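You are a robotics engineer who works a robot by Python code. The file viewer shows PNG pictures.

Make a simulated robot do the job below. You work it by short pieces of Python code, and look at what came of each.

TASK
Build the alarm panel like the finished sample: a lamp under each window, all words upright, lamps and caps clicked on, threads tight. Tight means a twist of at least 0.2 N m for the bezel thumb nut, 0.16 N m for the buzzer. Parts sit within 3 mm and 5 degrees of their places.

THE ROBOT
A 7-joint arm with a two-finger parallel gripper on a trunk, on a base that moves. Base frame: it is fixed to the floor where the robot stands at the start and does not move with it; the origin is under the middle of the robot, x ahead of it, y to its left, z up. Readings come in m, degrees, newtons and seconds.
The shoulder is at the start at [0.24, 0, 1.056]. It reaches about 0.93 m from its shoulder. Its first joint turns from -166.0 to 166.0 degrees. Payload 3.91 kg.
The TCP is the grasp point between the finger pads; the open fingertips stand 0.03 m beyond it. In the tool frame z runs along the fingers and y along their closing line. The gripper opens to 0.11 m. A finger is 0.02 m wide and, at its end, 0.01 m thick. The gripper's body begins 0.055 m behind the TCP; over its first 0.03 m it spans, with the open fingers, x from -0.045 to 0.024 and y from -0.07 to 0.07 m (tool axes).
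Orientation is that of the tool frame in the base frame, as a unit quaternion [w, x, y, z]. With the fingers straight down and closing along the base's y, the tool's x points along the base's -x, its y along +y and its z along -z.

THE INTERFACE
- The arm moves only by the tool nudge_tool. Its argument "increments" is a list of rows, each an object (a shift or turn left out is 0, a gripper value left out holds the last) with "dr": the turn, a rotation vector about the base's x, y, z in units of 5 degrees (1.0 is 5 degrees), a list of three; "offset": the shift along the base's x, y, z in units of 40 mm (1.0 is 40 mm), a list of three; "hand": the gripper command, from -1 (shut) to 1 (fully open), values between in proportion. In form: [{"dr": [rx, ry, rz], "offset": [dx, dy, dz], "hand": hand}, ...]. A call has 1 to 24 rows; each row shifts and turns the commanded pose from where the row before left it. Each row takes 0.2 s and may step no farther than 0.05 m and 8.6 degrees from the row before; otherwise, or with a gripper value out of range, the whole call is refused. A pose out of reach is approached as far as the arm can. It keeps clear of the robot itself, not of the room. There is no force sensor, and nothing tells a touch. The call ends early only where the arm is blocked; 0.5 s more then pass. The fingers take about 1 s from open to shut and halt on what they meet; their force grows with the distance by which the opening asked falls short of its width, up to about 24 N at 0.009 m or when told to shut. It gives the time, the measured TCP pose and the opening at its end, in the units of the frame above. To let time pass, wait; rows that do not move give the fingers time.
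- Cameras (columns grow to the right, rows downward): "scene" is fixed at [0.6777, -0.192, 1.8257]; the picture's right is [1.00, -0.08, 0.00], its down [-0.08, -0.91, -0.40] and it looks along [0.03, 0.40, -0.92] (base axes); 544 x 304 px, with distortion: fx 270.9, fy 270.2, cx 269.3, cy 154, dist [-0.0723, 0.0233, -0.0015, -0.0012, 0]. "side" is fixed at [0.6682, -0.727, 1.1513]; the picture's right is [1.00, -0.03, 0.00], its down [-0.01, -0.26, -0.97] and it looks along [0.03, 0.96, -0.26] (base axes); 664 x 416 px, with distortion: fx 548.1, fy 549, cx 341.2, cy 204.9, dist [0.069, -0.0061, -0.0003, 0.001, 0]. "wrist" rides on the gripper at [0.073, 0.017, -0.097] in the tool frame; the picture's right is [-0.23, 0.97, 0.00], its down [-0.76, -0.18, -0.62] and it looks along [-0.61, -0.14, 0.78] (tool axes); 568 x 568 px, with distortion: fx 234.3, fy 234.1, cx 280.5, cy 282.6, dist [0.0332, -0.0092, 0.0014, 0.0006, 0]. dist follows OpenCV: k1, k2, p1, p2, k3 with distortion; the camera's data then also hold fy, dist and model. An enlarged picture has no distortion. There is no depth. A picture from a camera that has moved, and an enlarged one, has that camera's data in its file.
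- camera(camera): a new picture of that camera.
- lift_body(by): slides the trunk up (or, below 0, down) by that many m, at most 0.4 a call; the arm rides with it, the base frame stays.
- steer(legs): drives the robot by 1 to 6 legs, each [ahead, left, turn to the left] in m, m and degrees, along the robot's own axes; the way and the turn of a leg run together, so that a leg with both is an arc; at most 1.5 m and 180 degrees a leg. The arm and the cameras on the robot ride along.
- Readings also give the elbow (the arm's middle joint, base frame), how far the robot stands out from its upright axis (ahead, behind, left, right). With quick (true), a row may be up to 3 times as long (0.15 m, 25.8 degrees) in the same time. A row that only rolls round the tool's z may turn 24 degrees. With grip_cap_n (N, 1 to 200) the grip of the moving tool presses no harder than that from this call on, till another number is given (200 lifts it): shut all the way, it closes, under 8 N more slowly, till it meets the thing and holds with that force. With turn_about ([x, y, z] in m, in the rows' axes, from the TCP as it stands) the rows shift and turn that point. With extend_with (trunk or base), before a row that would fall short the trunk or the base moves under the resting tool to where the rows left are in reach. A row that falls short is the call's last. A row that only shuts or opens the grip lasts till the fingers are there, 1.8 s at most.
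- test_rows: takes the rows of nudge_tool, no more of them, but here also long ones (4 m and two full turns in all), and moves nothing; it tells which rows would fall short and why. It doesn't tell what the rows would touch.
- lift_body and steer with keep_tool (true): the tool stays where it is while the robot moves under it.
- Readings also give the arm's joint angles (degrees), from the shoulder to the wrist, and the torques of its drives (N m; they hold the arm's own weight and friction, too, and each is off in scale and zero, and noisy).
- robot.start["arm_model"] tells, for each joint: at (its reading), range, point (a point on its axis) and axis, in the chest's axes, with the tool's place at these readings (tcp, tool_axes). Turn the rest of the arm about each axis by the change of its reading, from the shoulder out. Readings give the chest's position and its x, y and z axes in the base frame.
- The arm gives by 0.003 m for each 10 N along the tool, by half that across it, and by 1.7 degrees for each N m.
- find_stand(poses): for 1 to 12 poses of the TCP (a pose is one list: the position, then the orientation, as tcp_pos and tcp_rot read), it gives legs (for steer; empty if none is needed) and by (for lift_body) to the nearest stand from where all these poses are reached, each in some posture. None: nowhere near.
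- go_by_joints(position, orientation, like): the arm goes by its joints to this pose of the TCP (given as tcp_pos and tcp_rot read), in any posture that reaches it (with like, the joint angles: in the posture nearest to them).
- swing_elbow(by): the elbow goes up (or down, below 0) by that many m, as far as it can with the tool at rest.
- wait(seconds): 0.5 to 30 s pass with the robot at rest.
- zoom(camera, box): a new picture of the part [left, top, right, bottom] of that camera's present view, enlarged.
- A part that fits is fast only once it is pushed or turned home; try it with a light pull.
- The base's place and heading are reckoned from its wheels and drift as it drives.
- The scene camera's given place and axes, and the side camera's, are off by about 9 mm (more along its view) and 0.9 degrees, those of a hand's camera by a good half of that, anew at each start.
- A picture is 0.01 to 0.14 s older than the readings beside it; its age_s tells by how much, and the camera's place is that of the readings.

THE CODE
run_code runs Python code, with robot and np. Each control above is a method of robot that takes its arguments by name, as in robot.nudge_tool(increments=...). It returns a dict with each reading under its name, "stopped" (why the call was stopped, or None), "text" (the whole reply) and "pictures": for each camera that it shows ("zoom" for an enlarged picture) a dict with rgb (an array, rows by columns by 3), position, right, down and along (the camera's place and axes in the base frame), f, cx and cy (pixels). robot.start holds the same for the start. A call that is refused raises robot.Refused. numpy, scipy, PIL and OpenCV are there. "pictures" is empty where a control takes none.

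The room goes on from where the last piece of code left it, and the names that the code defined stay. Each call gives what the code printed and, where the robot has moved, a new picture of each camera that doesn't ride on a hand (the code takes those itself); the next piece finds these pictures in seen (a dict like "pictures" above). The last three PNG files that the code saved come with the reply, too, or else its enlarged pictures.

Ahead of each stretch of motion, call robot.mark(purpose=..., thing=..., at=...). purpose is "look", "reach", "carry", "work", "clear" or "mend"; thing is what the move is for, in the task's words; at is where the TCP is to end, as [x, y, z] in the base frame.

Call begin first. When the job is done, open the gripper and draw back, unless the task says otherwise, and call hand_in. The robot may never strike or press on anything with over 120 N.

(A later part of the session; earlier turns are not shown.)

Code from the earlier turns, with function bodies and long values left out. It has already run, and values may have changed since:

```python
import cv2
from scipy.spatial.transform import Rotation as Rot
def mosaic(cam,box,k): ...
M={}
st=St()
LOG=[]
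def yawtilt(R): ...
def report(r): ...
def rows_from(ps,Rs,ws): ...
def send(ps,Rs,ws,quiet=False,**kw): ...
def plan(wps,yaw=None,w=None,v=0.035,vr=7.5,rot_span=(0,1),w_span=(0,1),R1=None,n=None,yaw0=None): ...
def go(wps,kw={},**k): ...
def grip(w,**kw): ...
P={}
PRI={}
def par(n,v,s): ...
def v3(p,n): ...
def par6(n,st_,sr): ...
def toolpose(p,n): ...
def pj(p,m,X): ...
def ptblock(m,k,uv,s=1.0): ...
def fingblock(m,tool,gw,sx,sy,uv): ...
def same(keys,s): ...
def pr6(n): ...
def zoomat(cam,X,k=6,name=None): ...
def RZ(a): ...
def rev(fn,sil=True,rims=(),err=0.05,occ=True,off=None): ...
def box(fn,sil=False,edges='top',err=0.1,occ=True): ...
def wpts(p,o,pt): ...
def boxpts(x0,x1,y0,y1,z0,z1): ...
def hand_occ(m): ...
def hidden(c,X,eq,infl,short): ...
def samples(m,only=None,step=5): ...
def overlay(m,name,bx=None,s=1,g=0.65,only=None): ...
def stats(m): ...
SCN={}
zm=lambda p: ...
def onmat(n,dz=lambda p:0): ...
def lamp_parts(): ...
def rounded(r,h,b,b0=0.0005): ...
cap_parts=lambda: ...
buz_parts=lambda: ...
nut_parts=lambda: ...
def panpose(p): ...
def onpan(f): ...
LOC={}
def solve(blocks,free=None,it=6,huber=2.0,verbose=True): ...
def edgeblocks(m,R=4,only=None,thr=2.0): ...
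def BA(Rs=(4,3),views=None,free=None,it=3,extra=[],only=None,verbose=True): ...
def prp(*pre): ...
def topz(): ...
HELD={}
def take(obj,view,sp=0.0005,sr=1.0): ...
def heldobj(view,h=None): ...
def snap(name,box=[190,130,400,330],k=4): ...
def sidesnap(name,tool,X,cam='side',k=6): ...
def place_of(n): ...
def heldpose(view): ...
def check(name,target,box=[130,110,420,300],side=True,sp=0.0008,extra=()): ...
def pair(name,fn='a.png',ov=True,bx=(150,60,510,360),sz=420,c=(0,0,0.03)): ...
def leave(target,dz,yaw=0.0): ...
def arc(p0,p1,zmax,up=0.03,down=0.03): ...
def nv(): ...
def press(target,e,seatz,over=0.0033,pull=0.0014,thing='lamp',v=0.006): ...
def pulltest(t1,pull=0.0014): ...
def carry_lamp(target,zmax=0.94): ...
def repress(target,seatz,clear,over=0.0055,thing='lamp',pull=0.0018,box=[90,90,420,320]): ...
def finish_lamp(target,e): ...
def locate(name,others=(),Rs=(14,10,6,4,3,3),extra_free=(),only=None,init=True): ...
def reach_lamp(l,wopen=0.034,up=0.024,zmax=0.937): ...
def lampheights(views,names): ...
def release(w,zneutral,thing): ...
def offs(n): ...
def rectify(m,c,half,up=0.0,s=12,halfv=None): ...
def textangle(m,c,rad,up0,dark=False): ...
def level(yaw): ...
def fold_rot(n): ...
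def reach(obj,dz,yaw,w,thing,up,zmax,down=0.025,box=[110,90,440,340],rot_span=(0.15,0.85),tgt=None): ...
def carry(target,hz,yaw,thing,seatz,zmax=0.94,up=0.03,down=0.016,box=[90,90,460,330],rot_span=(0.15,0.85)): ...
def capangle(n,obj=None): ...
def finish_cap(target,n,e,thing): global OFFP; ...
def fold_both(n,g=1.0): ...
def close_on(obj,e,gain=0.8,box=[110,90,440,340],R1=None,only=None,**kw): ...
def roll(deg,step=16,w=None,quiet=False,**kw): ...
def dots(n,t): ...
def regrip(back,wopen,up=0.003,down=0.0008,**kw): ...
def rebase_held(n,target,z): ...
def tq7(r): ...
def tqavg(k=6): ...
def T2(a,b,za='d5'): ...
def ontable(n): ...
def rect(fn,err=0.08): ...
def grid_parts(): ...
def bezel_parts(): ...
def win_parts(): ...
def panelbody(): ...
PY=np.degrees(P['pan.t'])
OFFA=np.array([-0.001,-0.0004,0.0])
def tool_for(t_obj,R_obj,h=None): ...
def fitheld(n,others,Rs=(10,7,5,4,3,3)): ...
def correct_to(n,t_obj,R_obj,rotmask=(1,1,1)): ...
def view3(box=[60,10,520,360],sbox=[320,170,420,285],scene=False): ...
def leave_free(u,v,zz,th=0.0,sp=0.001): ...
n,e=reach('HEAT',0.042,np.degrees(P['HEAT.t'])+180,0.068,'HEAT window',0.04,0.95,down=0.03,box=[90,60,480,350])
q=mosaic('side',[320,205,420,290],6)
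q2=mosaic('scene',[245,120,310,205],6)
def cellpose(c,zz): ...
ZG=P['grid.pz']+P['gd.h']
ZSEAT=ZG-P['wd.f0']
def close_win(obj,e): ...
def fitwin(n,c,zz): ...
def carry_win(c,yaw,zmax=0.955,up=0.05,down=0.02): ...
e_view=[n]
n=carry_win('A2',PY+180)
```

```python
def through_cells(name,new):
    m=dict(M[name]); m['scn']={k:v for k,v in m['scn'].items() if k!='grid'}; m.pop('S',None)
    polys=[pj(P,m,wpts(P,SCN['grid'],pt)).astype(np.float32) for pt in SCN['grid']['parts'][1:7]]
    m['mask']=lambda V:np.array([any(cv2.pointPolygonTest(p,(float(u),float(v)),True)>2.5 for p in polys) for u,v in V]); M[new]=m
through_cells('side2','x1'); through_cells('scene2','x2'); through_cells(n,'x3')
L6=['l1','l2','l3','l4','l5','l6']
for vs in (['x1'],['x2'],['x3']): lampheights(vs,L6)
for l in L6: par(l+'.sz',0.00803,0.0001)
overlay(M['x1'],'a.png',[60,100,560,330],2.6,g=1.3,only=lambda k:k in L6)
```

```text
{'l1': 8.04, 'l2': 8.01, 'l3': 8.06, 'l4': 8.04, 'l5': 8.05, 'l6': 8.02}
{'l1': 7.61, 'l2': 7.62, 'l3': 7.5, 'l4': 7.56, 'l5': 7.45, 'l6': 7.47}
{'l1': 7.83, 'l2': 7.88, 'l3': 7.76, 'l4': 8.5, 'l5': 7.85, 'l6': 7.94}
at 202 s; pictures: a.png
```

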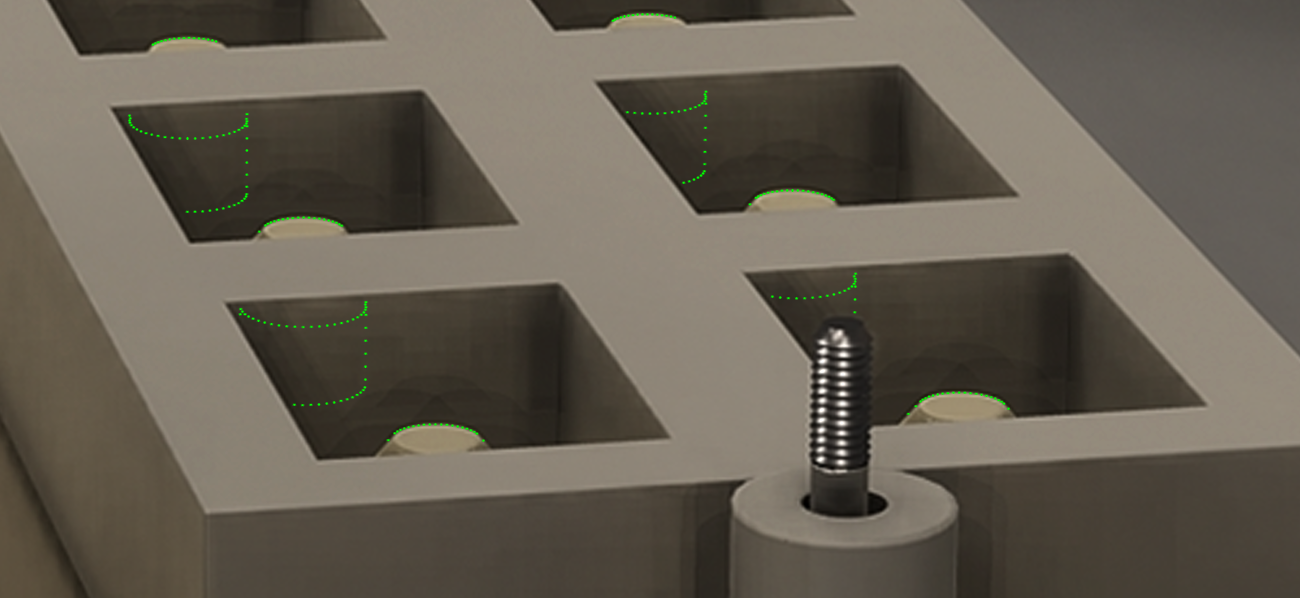

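```python
def set_win(n,c,gain=0.9):
    s,Rp=cellpose(c,ZSEAT); t,R=heldpose(n); d=(s-t)*[gain,gain,1]; dyaw=Rot.from_matrix(Rp@R.T).as_rotvec()[2]
    R1=Rot.from_rotvec([0,0,dyaw if abs(dyaw)>np.radians(0.25) else 0])*st.R
    p1=st.p+d+[0,0,-0.0008]
    go([np.r_[p1[:2],st.p[2]-0.003],p1],v=0.004,R1=R1,rot_span=(0,0.5))
    n=nv(); snap(n,[90,40,480,350]); t,R=fitwin(n,c,ZSEAT); e=Rp.T@(t-s); tilt=np.degrees(np.arccos(R[2,2]))
    ok=abs(e[2])<0.0012 and tilt<1.5 and np.hypot(e[0],e[1])<0.0022
    return n,ok,Rp.T@(t-panpose(P)[0]),Rot.from_matrix(Rp.T@R).as_rotvec()[2]
def drop_win(loc,th):
    nm=HELD['name']; w=st.last['grip_width']+0.0055
    robot.mark(purpose='clear',thing=nm+' window',at=list(st.p+[0,0,0.03]))
    send([st.p]*2,[st.R]*2,[w]*2,quiet=True); leave_free(loc[0],loc[1],ZSEAT,th)
n,ok,loc,th=set_win(n,'A2'); print(ok); pair(n,sz=700,bx=(60,20,600,400))
```

```text
t=203.3 tcp [0.6919 0.1835 0.8996] err(mm) [-0.3 -0.5  1. ] yaw -170.36 rerr [-0.12  0.1  -0.  ] w 0.053 stop None
    q [-77.5, 106.4, 89.1, 131.6, 76.9, 79.7, -62.9] tq [-0.62, 13.49, -6.84, -0.44, 0.12, -0.16, -0.1] chest [0.241, 0.1191, 1.0584]
n 1040 params 6 median|r| 1.11 >3: 0.075
w79 tool [0.6909 0.1826 0.8996] vs cmd [-1.27 -1.4   1.02] vs reading [-0.97 -0.87  0.02] rot vs cmd [-0.16  0.08  0.18]
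n 2238 params 12 median|r| 0.96 >3: 0.050
  window-target in panel axes mm [-0.31  0.44  0.5 ] rot [-0.28  0.21  0.01] in hand [-0.42  0.08 41.04]
True
at 203 s; pictures: scene, side, a.png
```

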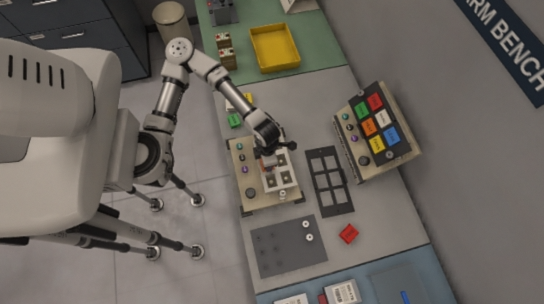

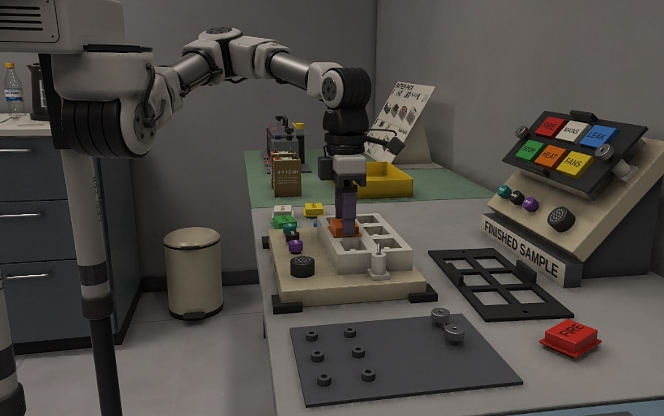

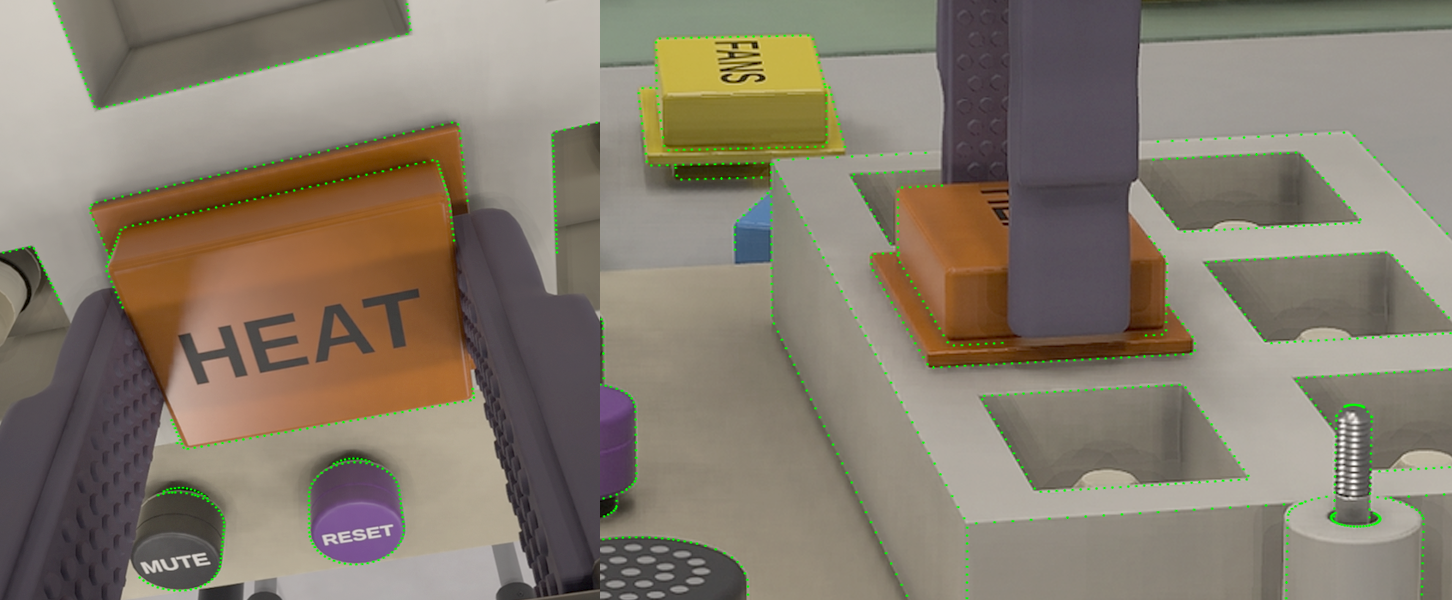

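```python
ZSEAT+=0.0004
drop_win(loc,th)
def fitwin(n,c,zz):
    s,Rp=cellpose(c,zz); q=sidesnap('sd'+n,n,s+[0,0,0.008])
    locate(n,only=lambda k:k!=HELD['name'])
    BA((10,7,5,4,3,3),views=[n,'sd'+n],free=lambda k:k.startswith((n+'.',HELD['key']+'.')) or k.endswith(('.pu','.pv','.pt')))
    s,Rp=cellpose(c,zz)
    t,R=heldpose(n); print('  window-target in panel axes mm',np.round(Rp.T@(t-s)*1000,2),'rot',np.round(Rot.from_matrix(Rp.T@R).as_rotvec(degrees=True),2),'in hand',np.round((HELD['t']+v3(P,HELD['key']+'.'))*1000,2),'grid',np.round([P['grid.pu']*1000,P['grid.pv']*1000,np.degrees(P['grid.pt'])],2))
    return t,R
def fetch_win(nm,c,pickyaw,zmax=0.95):
    n,e=reach(nm,0.042,pickyaw,0.054,nm+' window',0.035,zmax,down=0.03,box=[110,60,460,340]); assert np.linalg.norm(e)<0.004
    e_view[0]=n; close_win(nm,e); return carry_win(c,PY+90)
st_yaw=yawtilt(st.R)[0]; print(st_yaw)
OFFA=np.array([-0.0008,-0.0008,0.0])
n=fetch_win('FIRE','B1',np.degrees(P['FIRE.t'])+90-360); pair(n,sz=700,bx=(60,20,600,400))
```

```text
-170.354312892538
t=208.2 tcp [ 0.9664 -0.0921  0.8423] err(mm) [-0.5 -0.5 -0.3] yaw -140.85 rerr [ 0.25 -0.03  0.36] w 0.0541 stop None
    q [-10.4, 96.1, 102.8, 59.6, 78.3, 82.3, -87.0] tq [-0.3, 22.64, -8.31, -0.63, 0.06, -0.14, -0.11] chest [0.2411, 0.1191, 1.0587]
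n 380 params 6 median|r| 0.53 >3: 0.026
w80 tool [ 0.9652 -0.0918  0.8419] vs cmd [-1.66 -0.26 -0.65] vs reading [-1.2   0.26 -0.38] rot vs cmd [0.11 0.18 0.5 ]
  off target mm [-0.86  0.54 -0.65]
grip 0.0391
in hand [ 0.3776  0.1    41.35  ]
t=216.8 tcp [0.8908 0.0281 0.9518] err(mm) [ 155.6 -233.4   42.1] yaw -51.08 rerr [  -0.54   -0.16 -150.72] w 0.0391 stop None
    q [-31.3, 124.0, 113.1, 88.2, 53.0, 72.1, -172.6] tq [-0.08, 17.61, -7.35, -3.5, 0.08, -0.03, -0.03] chest [0.2407, 0.118, 1.0588]
n 1112 params 6 median|r| 0.92 >3: 0.047
w81 tool [0.8901 0.0281 0.952 ] vs cmd [ 154.99 -233.44   42.3 ] vs reading [-0.66 -0.03  0.16] rot vs cmd [  -0.19   -0.3  -150.52]
n 2169 params 18 median|r| 0.59 >3: 0.037
  window-target in panel axes mm [ 114.44 -255.35   52.3 ] rot [  -1.82    0.06 -151.09] in hand [ 0.21 -0.23 41.54] grid [ 0.41  0.05 -0.16]
at 217 s; pictures: scene, side, a.png
```

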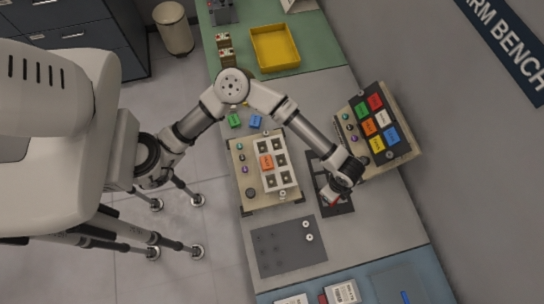

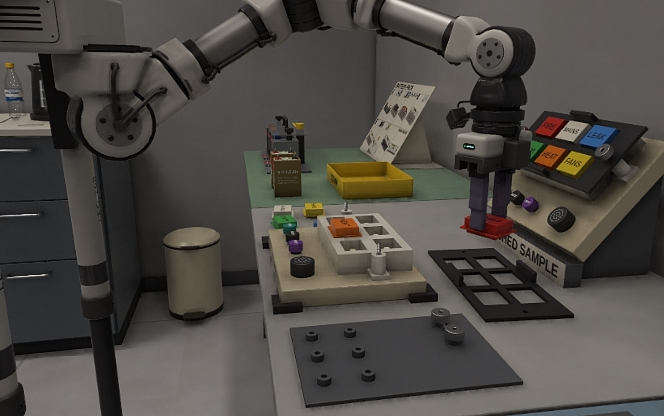

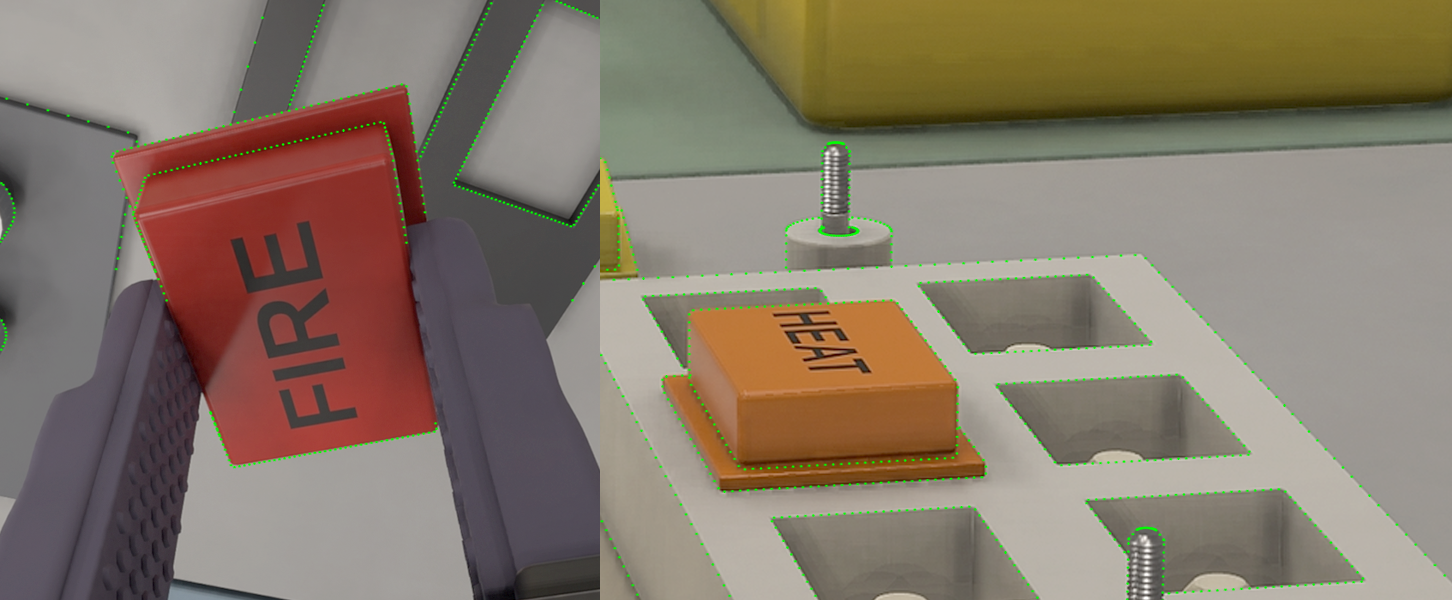

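```python
print(LOG[-2][2]['text']); print(LOG[-1][2]['text'])
st.p=toolpose(P,n)[0]-OFFA; st.R=Rot.from_matrix(toolpose(P,n)[1])
s,Rp=cellpose('B1',ZG+0.0045); R1=level(PY+90); hov=s-R1.apply(HELD['t'])
pl=plan([[0.83,0.12,0.957],hov-OFFA+[0.02,-0.03,0.04],hov-OFFA+[0,0,0.018],hov-OFFA],yaw=PY+90-360,R1=R1,rot_span=(0,0.88),vr=8.2)
print(len(pl[0])); rows=rows_from(*pl)
print(max(np.linalg.norm(r['dr'])*5 for r in rows))
print(robot.test_rows(increments=rows[:24])['text'])
```

```text
clock: 216.1
tcp_pos: [0.8911, 0.0244, 0.9527]
tcp_rot: [0.0, 0.435, 0.9, -0.002]
grip_width: 0.0391
joint angles: [-31.0, 123.9, 113.1, 87.9, 53.0, 72.3, -172.3]
joint torques: [0.28, 17.73, -7.65, -3.35, 0.08, -0.04, -0.07]
elbow: [0.6203, 0.248, 1.247]
out of reach, approached as far as the arm can: row 4 (row 4: joint 2, 7 at its end (1 is at the shoulder); short by 0.011 m and 7.0 degrees)
joints allow a turn about the tool's z of: [350.0, 0.0]
trunk travel left (down, up): [-0.574, 0.109]
robot x, y, heading: [0.1005, 0.1193, -0.2]
stands out: [0.849, 0.34, 0.34, 0.34]
chest position: [0.2405, 0.1179, 1.0588]
chest axes: [[1.0, -0.0015, 0.0001], [0.0015, 1.0, 0.0001], [-0.0001, -0.0001, 1.0]]
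clock: 216.8
tcp_pos: [0.8908, 0.0281, 0.9518]
tcp_rot: [-0.002, 0.431, 0.902, -0.003]
grip_width: 0.0391
joint angles: [-31.3, 124.0, 113.1, 88.2, 53.0, 72.1, -172.6]
joint torques: [-0.08, 17.61, -7.35, -3.5, 0.08, -0.03, -0.03]
elbow: [0.6205, 0.2469, 1.2497]
out of reach, approached as far as the arm can: row 1 (row 1: joint 2, 7 at its end (1 is at the shoulder); short by 0.008 m and 2.0 degrees)
joints allow a turn about the tool's z of: [350.0, 0.0]
trunk travel left (down, up): [-0.574, 0.109]
robot x, y, heading: [0.1005, 0.1193, -0.2]
stands out: [0.849, 0.34, 0.34, 0.34]
chest position: [0.2407, 0.118, 1.0588]
chest axes: [[1.0, -0.0015, 0.0], [0.0015, 1.0, 0.0], [0.0, 0.0, 1.0]]
39
8.133231848310233
every row is in reach
at 217 s; pictures: scene, side
```

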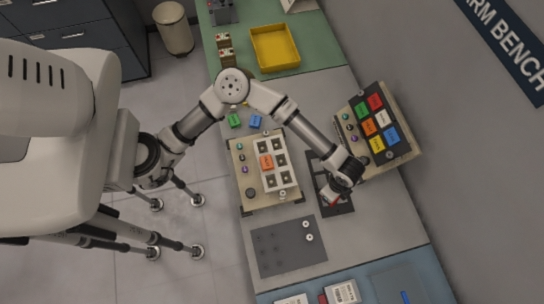

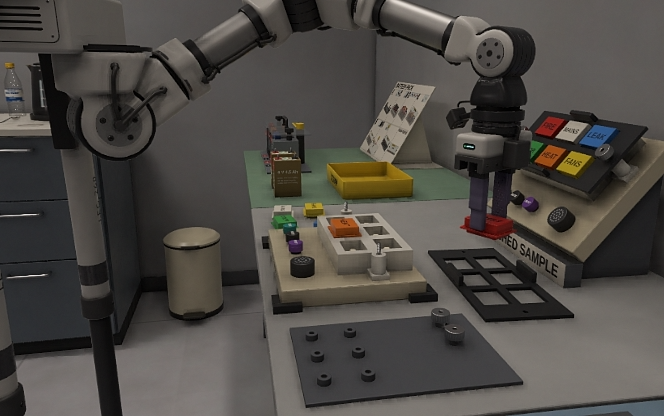

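```python
def send(ps,Rs,ws,quiet=False,**kw):
    for i in range(0,len(ps),24):
        rows=rows_from(ps[i:i+24],Rs[i:i+24],ws[i:i+24])
        if len(rows)>4:
            tx=robot.test_rows(increments=rows)['text']
            if 'every row is in reach' not in tx: raise RuntimeError(tx)
        r=robot.nudge_tool(increments=rows,**kw)
        st.p=np.array(ps[i:i+24][-1]); st.R=Rs[i:i+24][-1]
        for w in ws[i:i+24]:
            if w is not None: st.w=w
        st.last=r; LOG.append((st.p.copy(),st.R,{k:v for k,v in r.items() if k!='pictures'}))
        if r['stopped'] or 'out of reach' in r['text'] or np.linalg.norm(np.array(r['tcp_pos'])-st.p)>0.012: print(r['text']); raise RuntimeError('move fell short')
    if not quiet: report(r)
    return r
_plan=plan
def az_fore(p):
    d=np.array(p[:2])-[0.341,0.119]; return np.degrees(np.arctan2(d[1],d[0])-np.arccos(min(np.linalg.norm(d)/0.72,1)))
def plan(wps,yaw=None,**k):
    """picks the way round that keeps joint 7 inside its range"""
    if yaw is not None:
        y0=yawtilt(st.R)[0]; q=st.last['joint angles'][6]+az_fore(wps[-1])-az_fore(st.p)
        c=[yaw+360*j for j in range(-2,3) if abs(q-(yaw+360*j-y0))<172]; assert c,'joint 7'
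        yaw=min(c,key=lambda y:abs(y-y0))
    return _plan(wps,yaw=yaw,**k)
robot.mark(purpose='mend',thing='FIRE window',at=list(hov))
send(pl[0][:24],pl[1][:24],pl[2][:24]); err=np.array(st.last['tcp_pos'])-st.p-OFFA; print(err*1000)
assert np.linalg.norm(err)<0.0035
send(pl[0][24:],pl[1][24:],pl[2][24:])
n=nv(); snap(n,[90,40,480,350]); fitwin(n,'B1',ZSEAT); pair(n,sz=700,bx=(60,20,600,400))
```

```text
t=222.1 tcp [0.78   0.1957 0.9537] err(mm) [ 0.7  0.  -0.2] yaw 148.90 rerr [ 0.01 -0.27  0.21] w 0.0391 stop None
    q [-67.8, 100.4, 81.4, 113.1, 77.2, 93.5, -15.4] tq [0.24, 15.69, -9.25, -0.91, -0.07, -0.09, -0.08] chest [0.2407, 0.1179, 1.0585]
[ 1.5421  0.8339 -0.1967]
t=225.4 tcp [0.7342 0.2616 0.9087] err(mm) [-0.8 -0.3 -1. ] yaw 99.98 rerr [-0.05 -0.41  0.33] w 0.0391 stop None
    q [-80.3, 92.8, 82.8, 120.0, 84.2, 94.5, 39.9] tq [0.23, 14.34, -9.21, 0.18, 0.01, -0.19, -0.11] chest [0.2407, 0.118, 1.0585]
n 666 params 6 median|r| 0.86 >3: 0.024
w82 tool [0.7344 0.2626 0.9091] vs cmd [-0.59  0.63 -0.55] vs reading [0.2  0.96 0.41] rot vs cmd [ 0.07 -0.47  0.31]
n 1736 params 18 median|r| 0.55 >3: 0.020
  window-target in panel axes mm [0.84 1.73 9.  ] rot [ 0.04 -0.36  0.26] in hand [ 0.09  0.08 41.62] grid [ 0.5  -0.02 -0.08]
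at 225 s; pictures: scene, side, a.png
```

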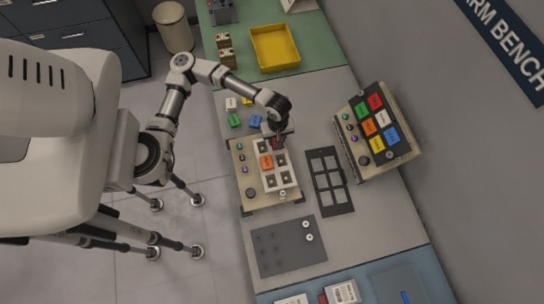

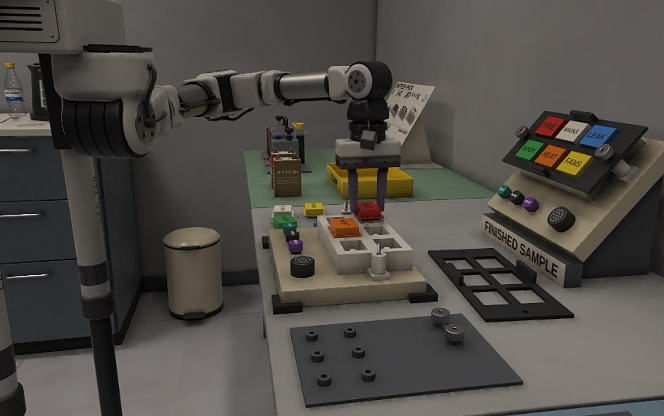

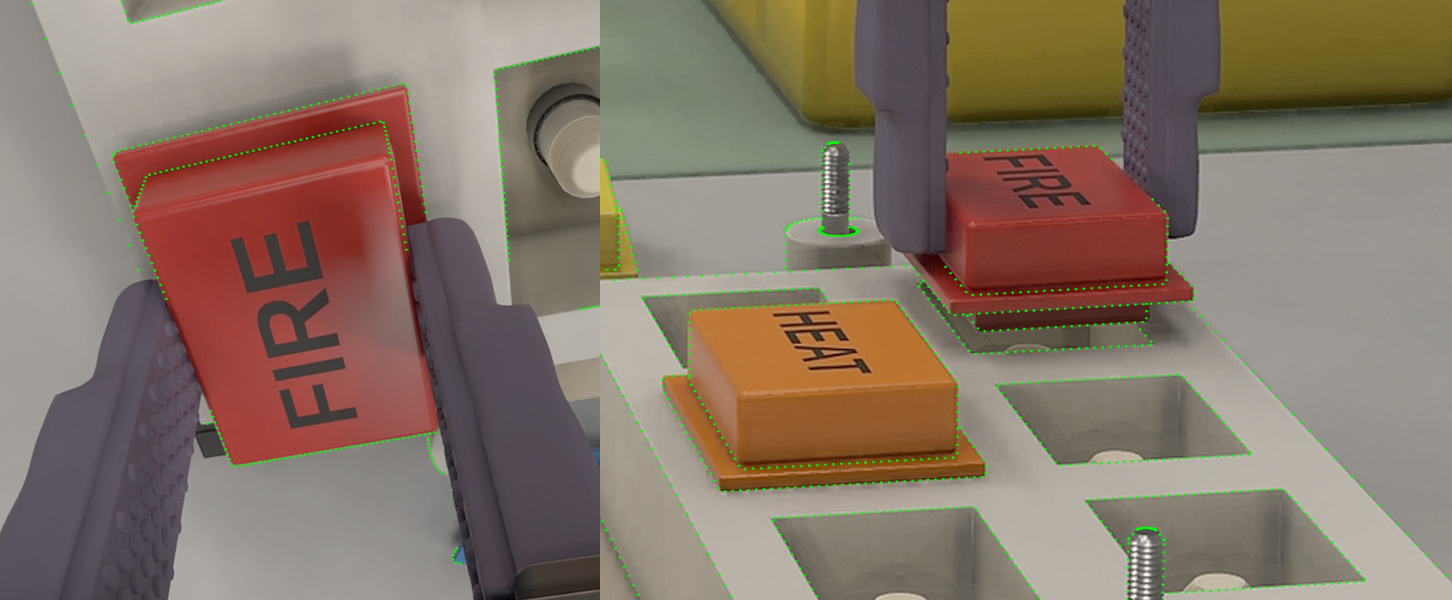

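```python
nh=n
n,ok,loc,th=set_win(n,'B1'); print(ok); pair(n,'b.png',sz=700,bx=(60,20,600,400))
def fetch_win(nm,c,pickyaw,zmax=0.95):
    n,e=reach(nm,0.042,pickyaw,0.054,nm+' window',0.035,zmax,down=0.03,box=[110,60,460,340]); assert np.linalg.norm(e)<0.004
    e_view[0]=n; close_win(nm,e); return carry_win(c,PY+90,up=0.06,zmax=0.957)
if ok:
    drop_win(loc,th); fold_both(nh,0.6); OFFA=np.array([-0.0008,0.0,-0.0002])
    n=fetch_win('MAINS','B2',np.degrees(P['MAINS.t'])+90); pair(n,sz=700,bx=(60,20,600,400))
```

```text
t=226.4 tcp [0.7343 0.2614 0.9005] err(mm) [-0.2  1.1  0.6] yaw 99.41 rerr [-0.05 -0.41  0.02] w 0.0391 stop None
    q [-80.3, 92.2, 83.8, 120.4, 85.3, 93.9, 40.1] tq [-0.62, 13.41, -7.87, 0.2, -0.11, -0.01, -0.08] chest [0.2406, 0.118, 1.0585]
n 681 params 6 median|r| 0.60 >3: 0.007
w83 tool [0.734  0.2611 0.9004] vs cmd [-0.48  0.8   0.5 ] vs reading [-0.27 -0.32 -0.14] rot vs cmd [ 0.03 -0.43  0.05]
n 1652 params 18 median|r| 0.54 >3: 0.015
  window-target in panel axes mm [0.14 0.42 0.05] rot [ 0.05 -0.36 -0.27] in hand [ 0.    0.08 41.8 ] grid [ 0.47  0.24 -0.08]
True
t=231.1 tcp [0.5604 0.4923 0.842 ] err(mm) [ 1.1  0.1 -0.8] yaw 93.08 rerr [-0.24 -0.09 -0.09] w 0.054 stop None
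    q [-117.8, 74.1, 82.0, 117.5, 100.5, 104.1, 89.7] tq [0.01, 14.55, -8.83, 2.57, 0.09, -0.17, -0.08] chest [0.2413, 0.1181, 1.06]
n 564 params 6 median|r| 0.50 >3: 0.037
w84 tool [0.5595 0.4931 0.8429] vs cmd [0.18 0.86 0.09] vs reading [-0.91  0.79  0.86] rot vs cmd [-0.22 -0.01 -0.31]
  off target mm [0.98 0.86 0.29]
grip 0.0391
in hand [ 0.0785  0.1    42.2885]
t=235.9 tcp [0.7468 0.1915 0.9121] err(mm) [ 0.1 -0.5  1.3] yaw 99.24 rerr [-0.25  0.06 -0.4 ] w 0.0391 stop None
    q [-71.6, 99.8, 86.1, 121.0, 79.6, 88.1, 31.2] tq [0.09, 14.36, -9.68, -0.08, 0.07, -0.15, -0.06] chest [0.2419, 0.1192, 1.0571]
n 1049 params 6 median|r| 0.81 >3: 0.040
w85 tool [0.7465 0.1921 0.911 ] vs cmd [-0.13  0.1   0.19] vs reading [-0.27  0.59 -1.1 ] rot vs cmd [-0.24  0.01 -0.45]
n 2177 params 21 median|r| 0.53 >3: 0.032
  window-target in panel axes mm [0.61 0.2  9.52] rot [-0.11 -0.02 -0.56] in hand [-0.33  0.09 42.96] grid [ 0.47  0.25 -0.07]
at 236 s; pictures: scene, side, b.png, a.png
```

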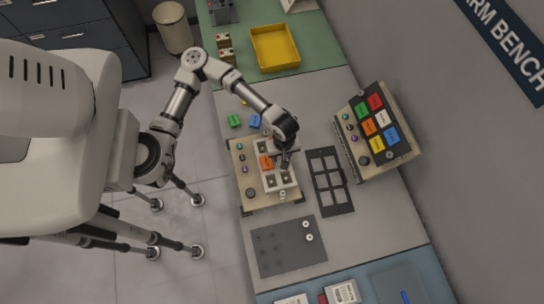

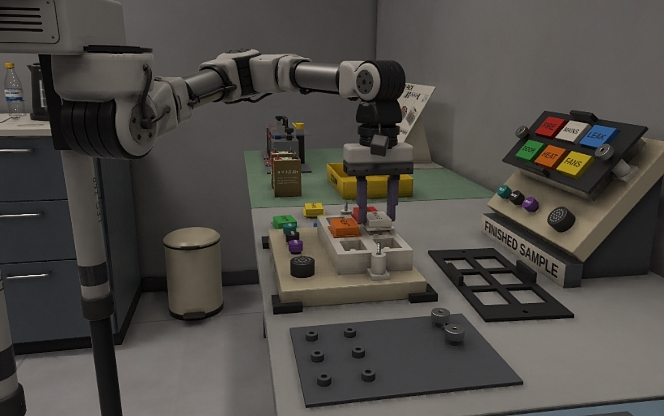

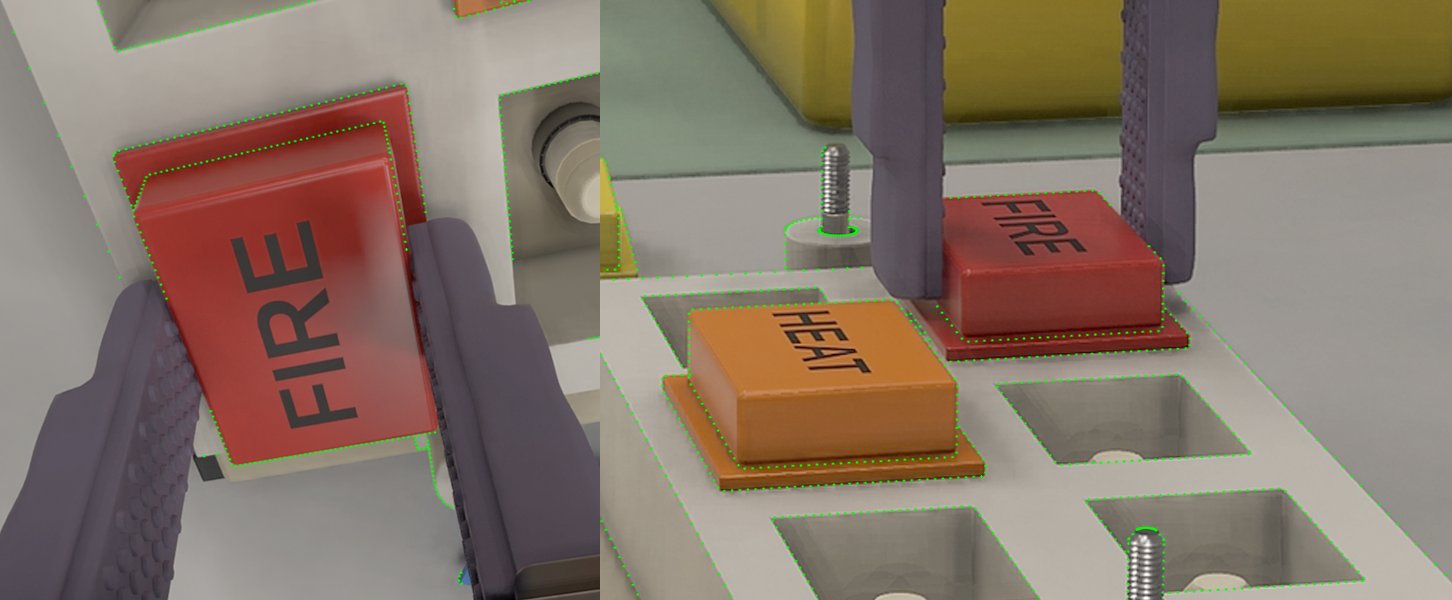

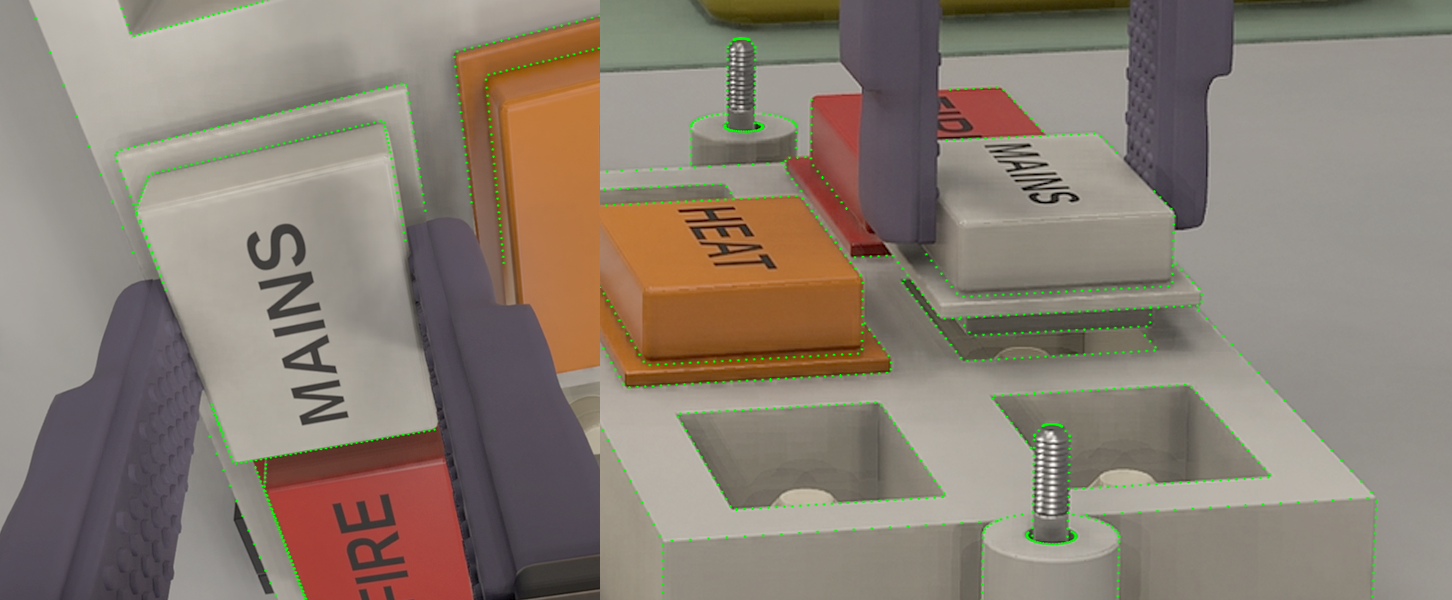

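```python
nh=n
n,ok,loc,th=set_win(n,'B2'); print(ok); pair(n,'b.png',sz=700,bx=(60,20,600,400))
if ok:
    drop_win(loc,th); OFFA=np.array([-0.0004,0.0002,0.0])
    n=fetch_win('DOOR','A1',np.degrees(P['DOOR.t'])+90); pair(n,sz=700,bx=(60,20,600,400))
```

```text
t=236.9 tcp [0.7461 0.1912 0.9022] err(mm) [-0.  -0.5  1.7] yaw 99.66 rerr [-0.15 -0.18 -0.55] w 0.0391 stop None
    q [-71.7, 99.2, 87.3, 121.4, 80.7, 87.3, 30.5] tq [0.56, 13.7, -7.12, -0.42, -0.04, 0.05, 0.0] chest [0.2417, 0.1192, 1.0572]
n 988 params 6 median|r| 0.56 >3: 0.028
w86 tool [0.7457 0.1922 0.9017] vs cmd [-0.48  0.45  1.17] vs reading [-0.44  0.98 -0.55] rot vs cmd [-0.26 -0.08 -0.48]
n 2048 params 21 median|r| 0.57 >3: 0.021
  window-target in panel axes mm [ 0.14  1.34 -0.2 ] rot [ 0.29 -0.17 -0.14] in hand [-1.28 -0.15 43.36] grid [ 0.45  0.28 -0.05]
True
t=240.4 tcp [0.571  0.406  0.8424] err(mm) [ 1.  -0.6 -0.2] yaw 106.99 rerr [-0.32 -0.05 -0.45] w 0.054 stop None
    q [-116.7, 88.7, 91.5, 129.9, 91.7, 89.6, 59.7] tq [0.23, 13.52, -8.41, 1.49, 0.08, -0.23, -0.03] chest [0.2412, 0.1192, 1.0607]
n 414 params 6 median|r| 0.47 >3: 0.000
w87 tool [0.57   0.4069 0.8425] vs cmd [-0.06  0.26 -0.06] vs reading [-1.05  0.9   0.11] rot vs cmd [-0.31  0.04 -0.49]
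  off target mm [ 0.34  0.06 -0.06]
grip 0.039
in hand [-0.2514  0.1    41.9392]
t=244.3 tcp [0.6807 0.2507 0.9106] err(mm) [ 1.2 -0.4  0.3] yaw 99.24 rerr [-0.4  -0.11 -0.4 ] w 0.039 stop None
    q [-87.6, 98.3, 84.3, 130.1, 79.7, 88.7, 37.9] tq [0.55, 13.56, -8.16, 0.12, 0.12, -0.17, -0.04] chest [0.2413, 0.1192, 1.0607]
n 1120 params 6 median|r| 0.81 >3: 0.066
w88 tool [0.6798 0.2519 0.9105] vs cmd [0.3  0.85 0.29] vs reading [-0.93  1.24 -0.06] rot vs cmd [-0.64  0.27 -0.23]
n 2243 params 24 median|r| 0.52 >3: 0.015
  window-target in panel axes mm [0.66 1.19 9.37] rot [-0.29 -0.21 -0.22] in hand [-1.21 -0.12 42.17] grid [-0.38 -0.02 -0.08]
at 244 s; pictures: scene, side, b.png, a.png
```

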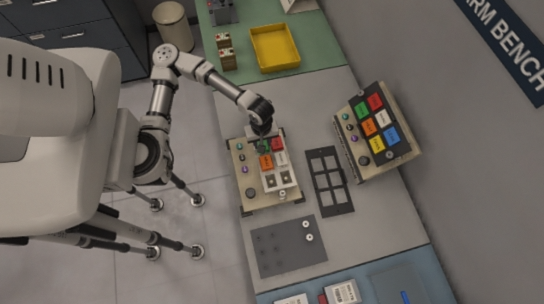

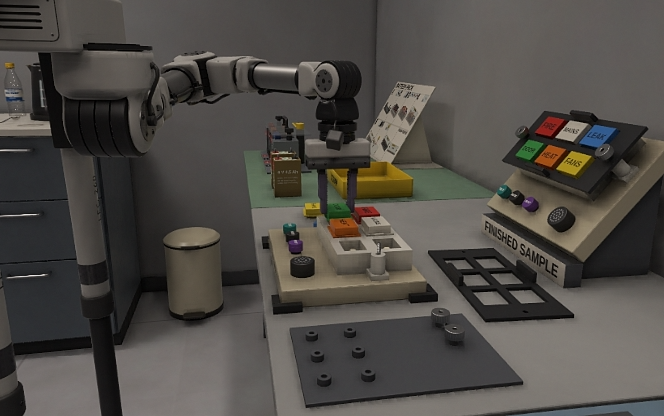

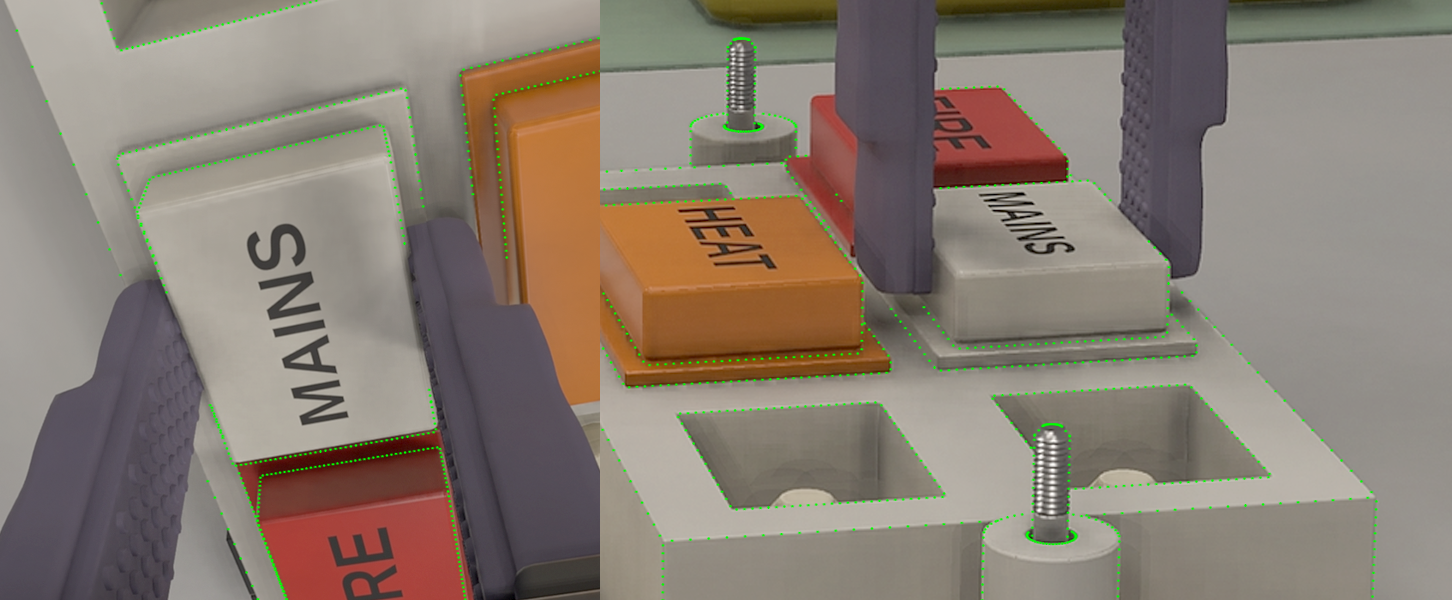

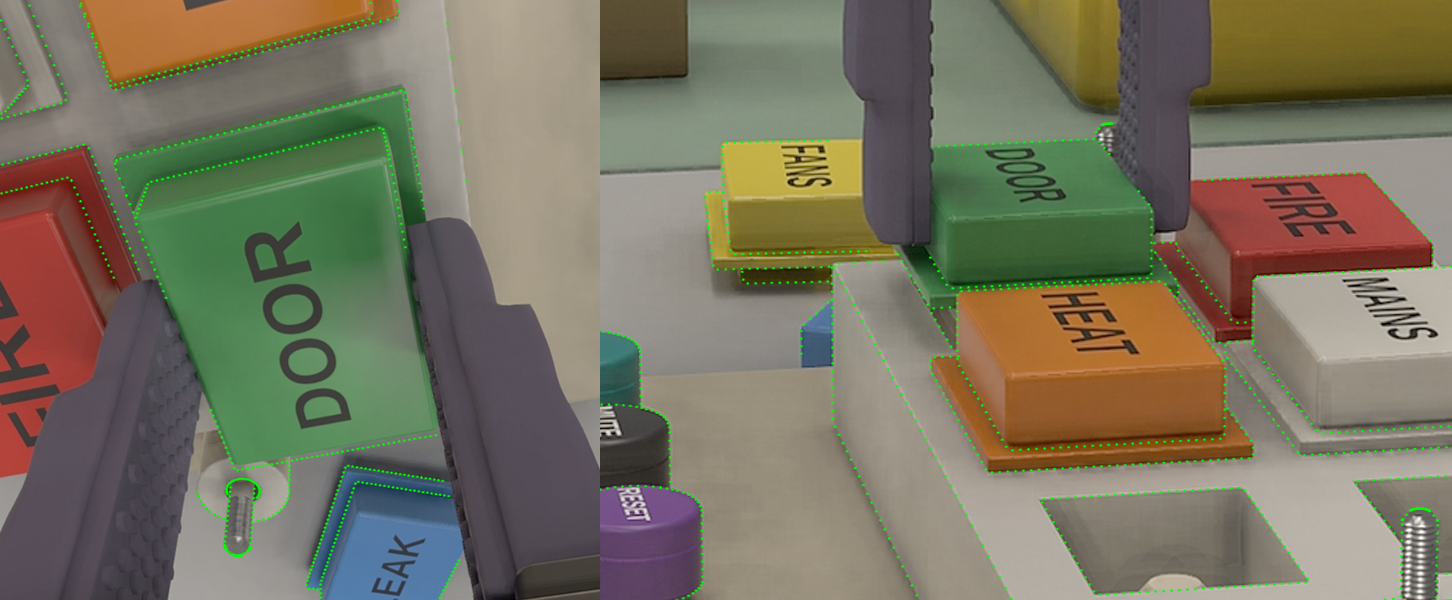

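```python
nh=n
n,ok,loc,th=set_win(n,'A1',gain=0.8); print(ok); pair(n,'b.png',sz=700,bx=(60,20,600,400))
def close_win(obj,e):
    d=-0.7*np.array([e[0],e[1],0]) if np.hypot(e[0],e[1])>0.0012 else np.zeros(3)
    send([st.p+d]*2,[st.R]*2,[0.0,0.0],quiet=True); r=grip(0.0,quiet=True); print('grip',r['grip_width'])
    t,R=toolpose(P,e_view[0]); t=t+d; to,Ro=SCN[obj]['pose'](P); o=SCN.pop(obj)
    k='in_'+obj; par6(k+'.',0.00025,0.2); Rh=R.T@Ro; Rh=np.round(Rh); th=R.T@(to-t); th[1]=0.0001
    HELD.clear(); HELD.update(name=obj,key=k,t=th,R=Rh,parts=o['parts']); print('in hand',th*1000)
if ok:
    drop_win(loc,th); fold_both(nh,0.7); OFFA=np.array([0.0,0.0003,0.0])
    n=fetch_win('FANS','A3',np.degrees(P['FANS.t'])+90); pair(n,sz=700,bx=(60,20,600,400))
```

```text
t=245.3 tcp [0.6784 0.25   0.9004] err(mm) [-0.7 -0.1  0.3] yaw 99.24 rerr [-0.41  0.05 -0.4 ] w 0.039 stop None
    q [-87.4, 97.7, 85.6, 130.4, 81.0, 88.0, 37.6] tq [0.85, 13.95, -8.78, 0.29, -0.01, -0.14, -0.17] chest [0.2413, 0.1192, 1.0607]
n 1183 params 6 median|r| 0.54 >3: 0.013
w89 tool [0.6789 0.2508 0.9006] vs cmd [-0.17  0.77  0.56] vs reading [0.54 0.83 0.24] rot vs cmd [-0.39 -0.   -0.41]
n 2237 params 24 median|r| 0.57 >3: 0.024
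  window-target in panel axes mm [ 0.82 -0.27  0.23] rot [-0.65  0.47 -1.34] in hand [-0.51 -0.41 41.93] grid [-0.39 -0.01 -0.09]
True
t=248.9 tcp [0.6298 0.5121 0.8436] err(mm) [0.8 0.7 1. ] yaw 94.46 rerr [-0.08  0.08  0.02] w 0.0539 stop None
    q [-107.1, 88.7, 90.5, 106.3, 91.2, 89.9, 86.2] tq [0.6, 16.79, -10.02, 1.23, 0.05, -0.12, -0.09] chest [0.2402, 0.1195, 1.0581]
n 332 params 6 median|r| 0.87 >3: 0.000
w90 tool [0.6288 0.5123 0.844 ] vs cmd [-0.23  0.86  1.46] vs reading [-1.03  0.19  0.43] rot vs cmd [-0.11  0.07 -0.09]
  off target mm [-0.23  0.56  1.46]
grip 0.039
in hand [ 0.4926  0.1    43.4611]
t=254.1 tcp [0.7021 0.1135 0.9114] err(mm) [ 0.4 -0.  -0.4] yaw 99.57 rerr [-0.15 -0.18 -0.08] w 0.039 stop None
    q [-66.0, 104.2, 86.3, 130.6, 76.9, 83.5, 15.9] tq [-0.31, 13.39, -8.65, -0.49, 0.09, -0.2, -0.13] chest [0.2403, 0.1195, 1.0581]
n 1117 params 6 median|r| 0.97 >3: 0.114
w91 tool [0.7013 0.1143 0.9117] vs cmd [-0.4   0.82 -0.08] vs reading [-0.78  0.82  0.3 ] rot vs cmd [-0.16 -0.25  0.1 ]
n 2392 params 27 median|r| 0.59 >3: 0.038
  window-target in panel axes mm [ 0.16  0.12 10.28] rot [-0.14 -0.32  0.02] in hand [ 0.81 -0.   42.81] grid [ 0.13  0.25 -0.39]
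at 254 s; pictures: scene, side, b.png, a.png
```

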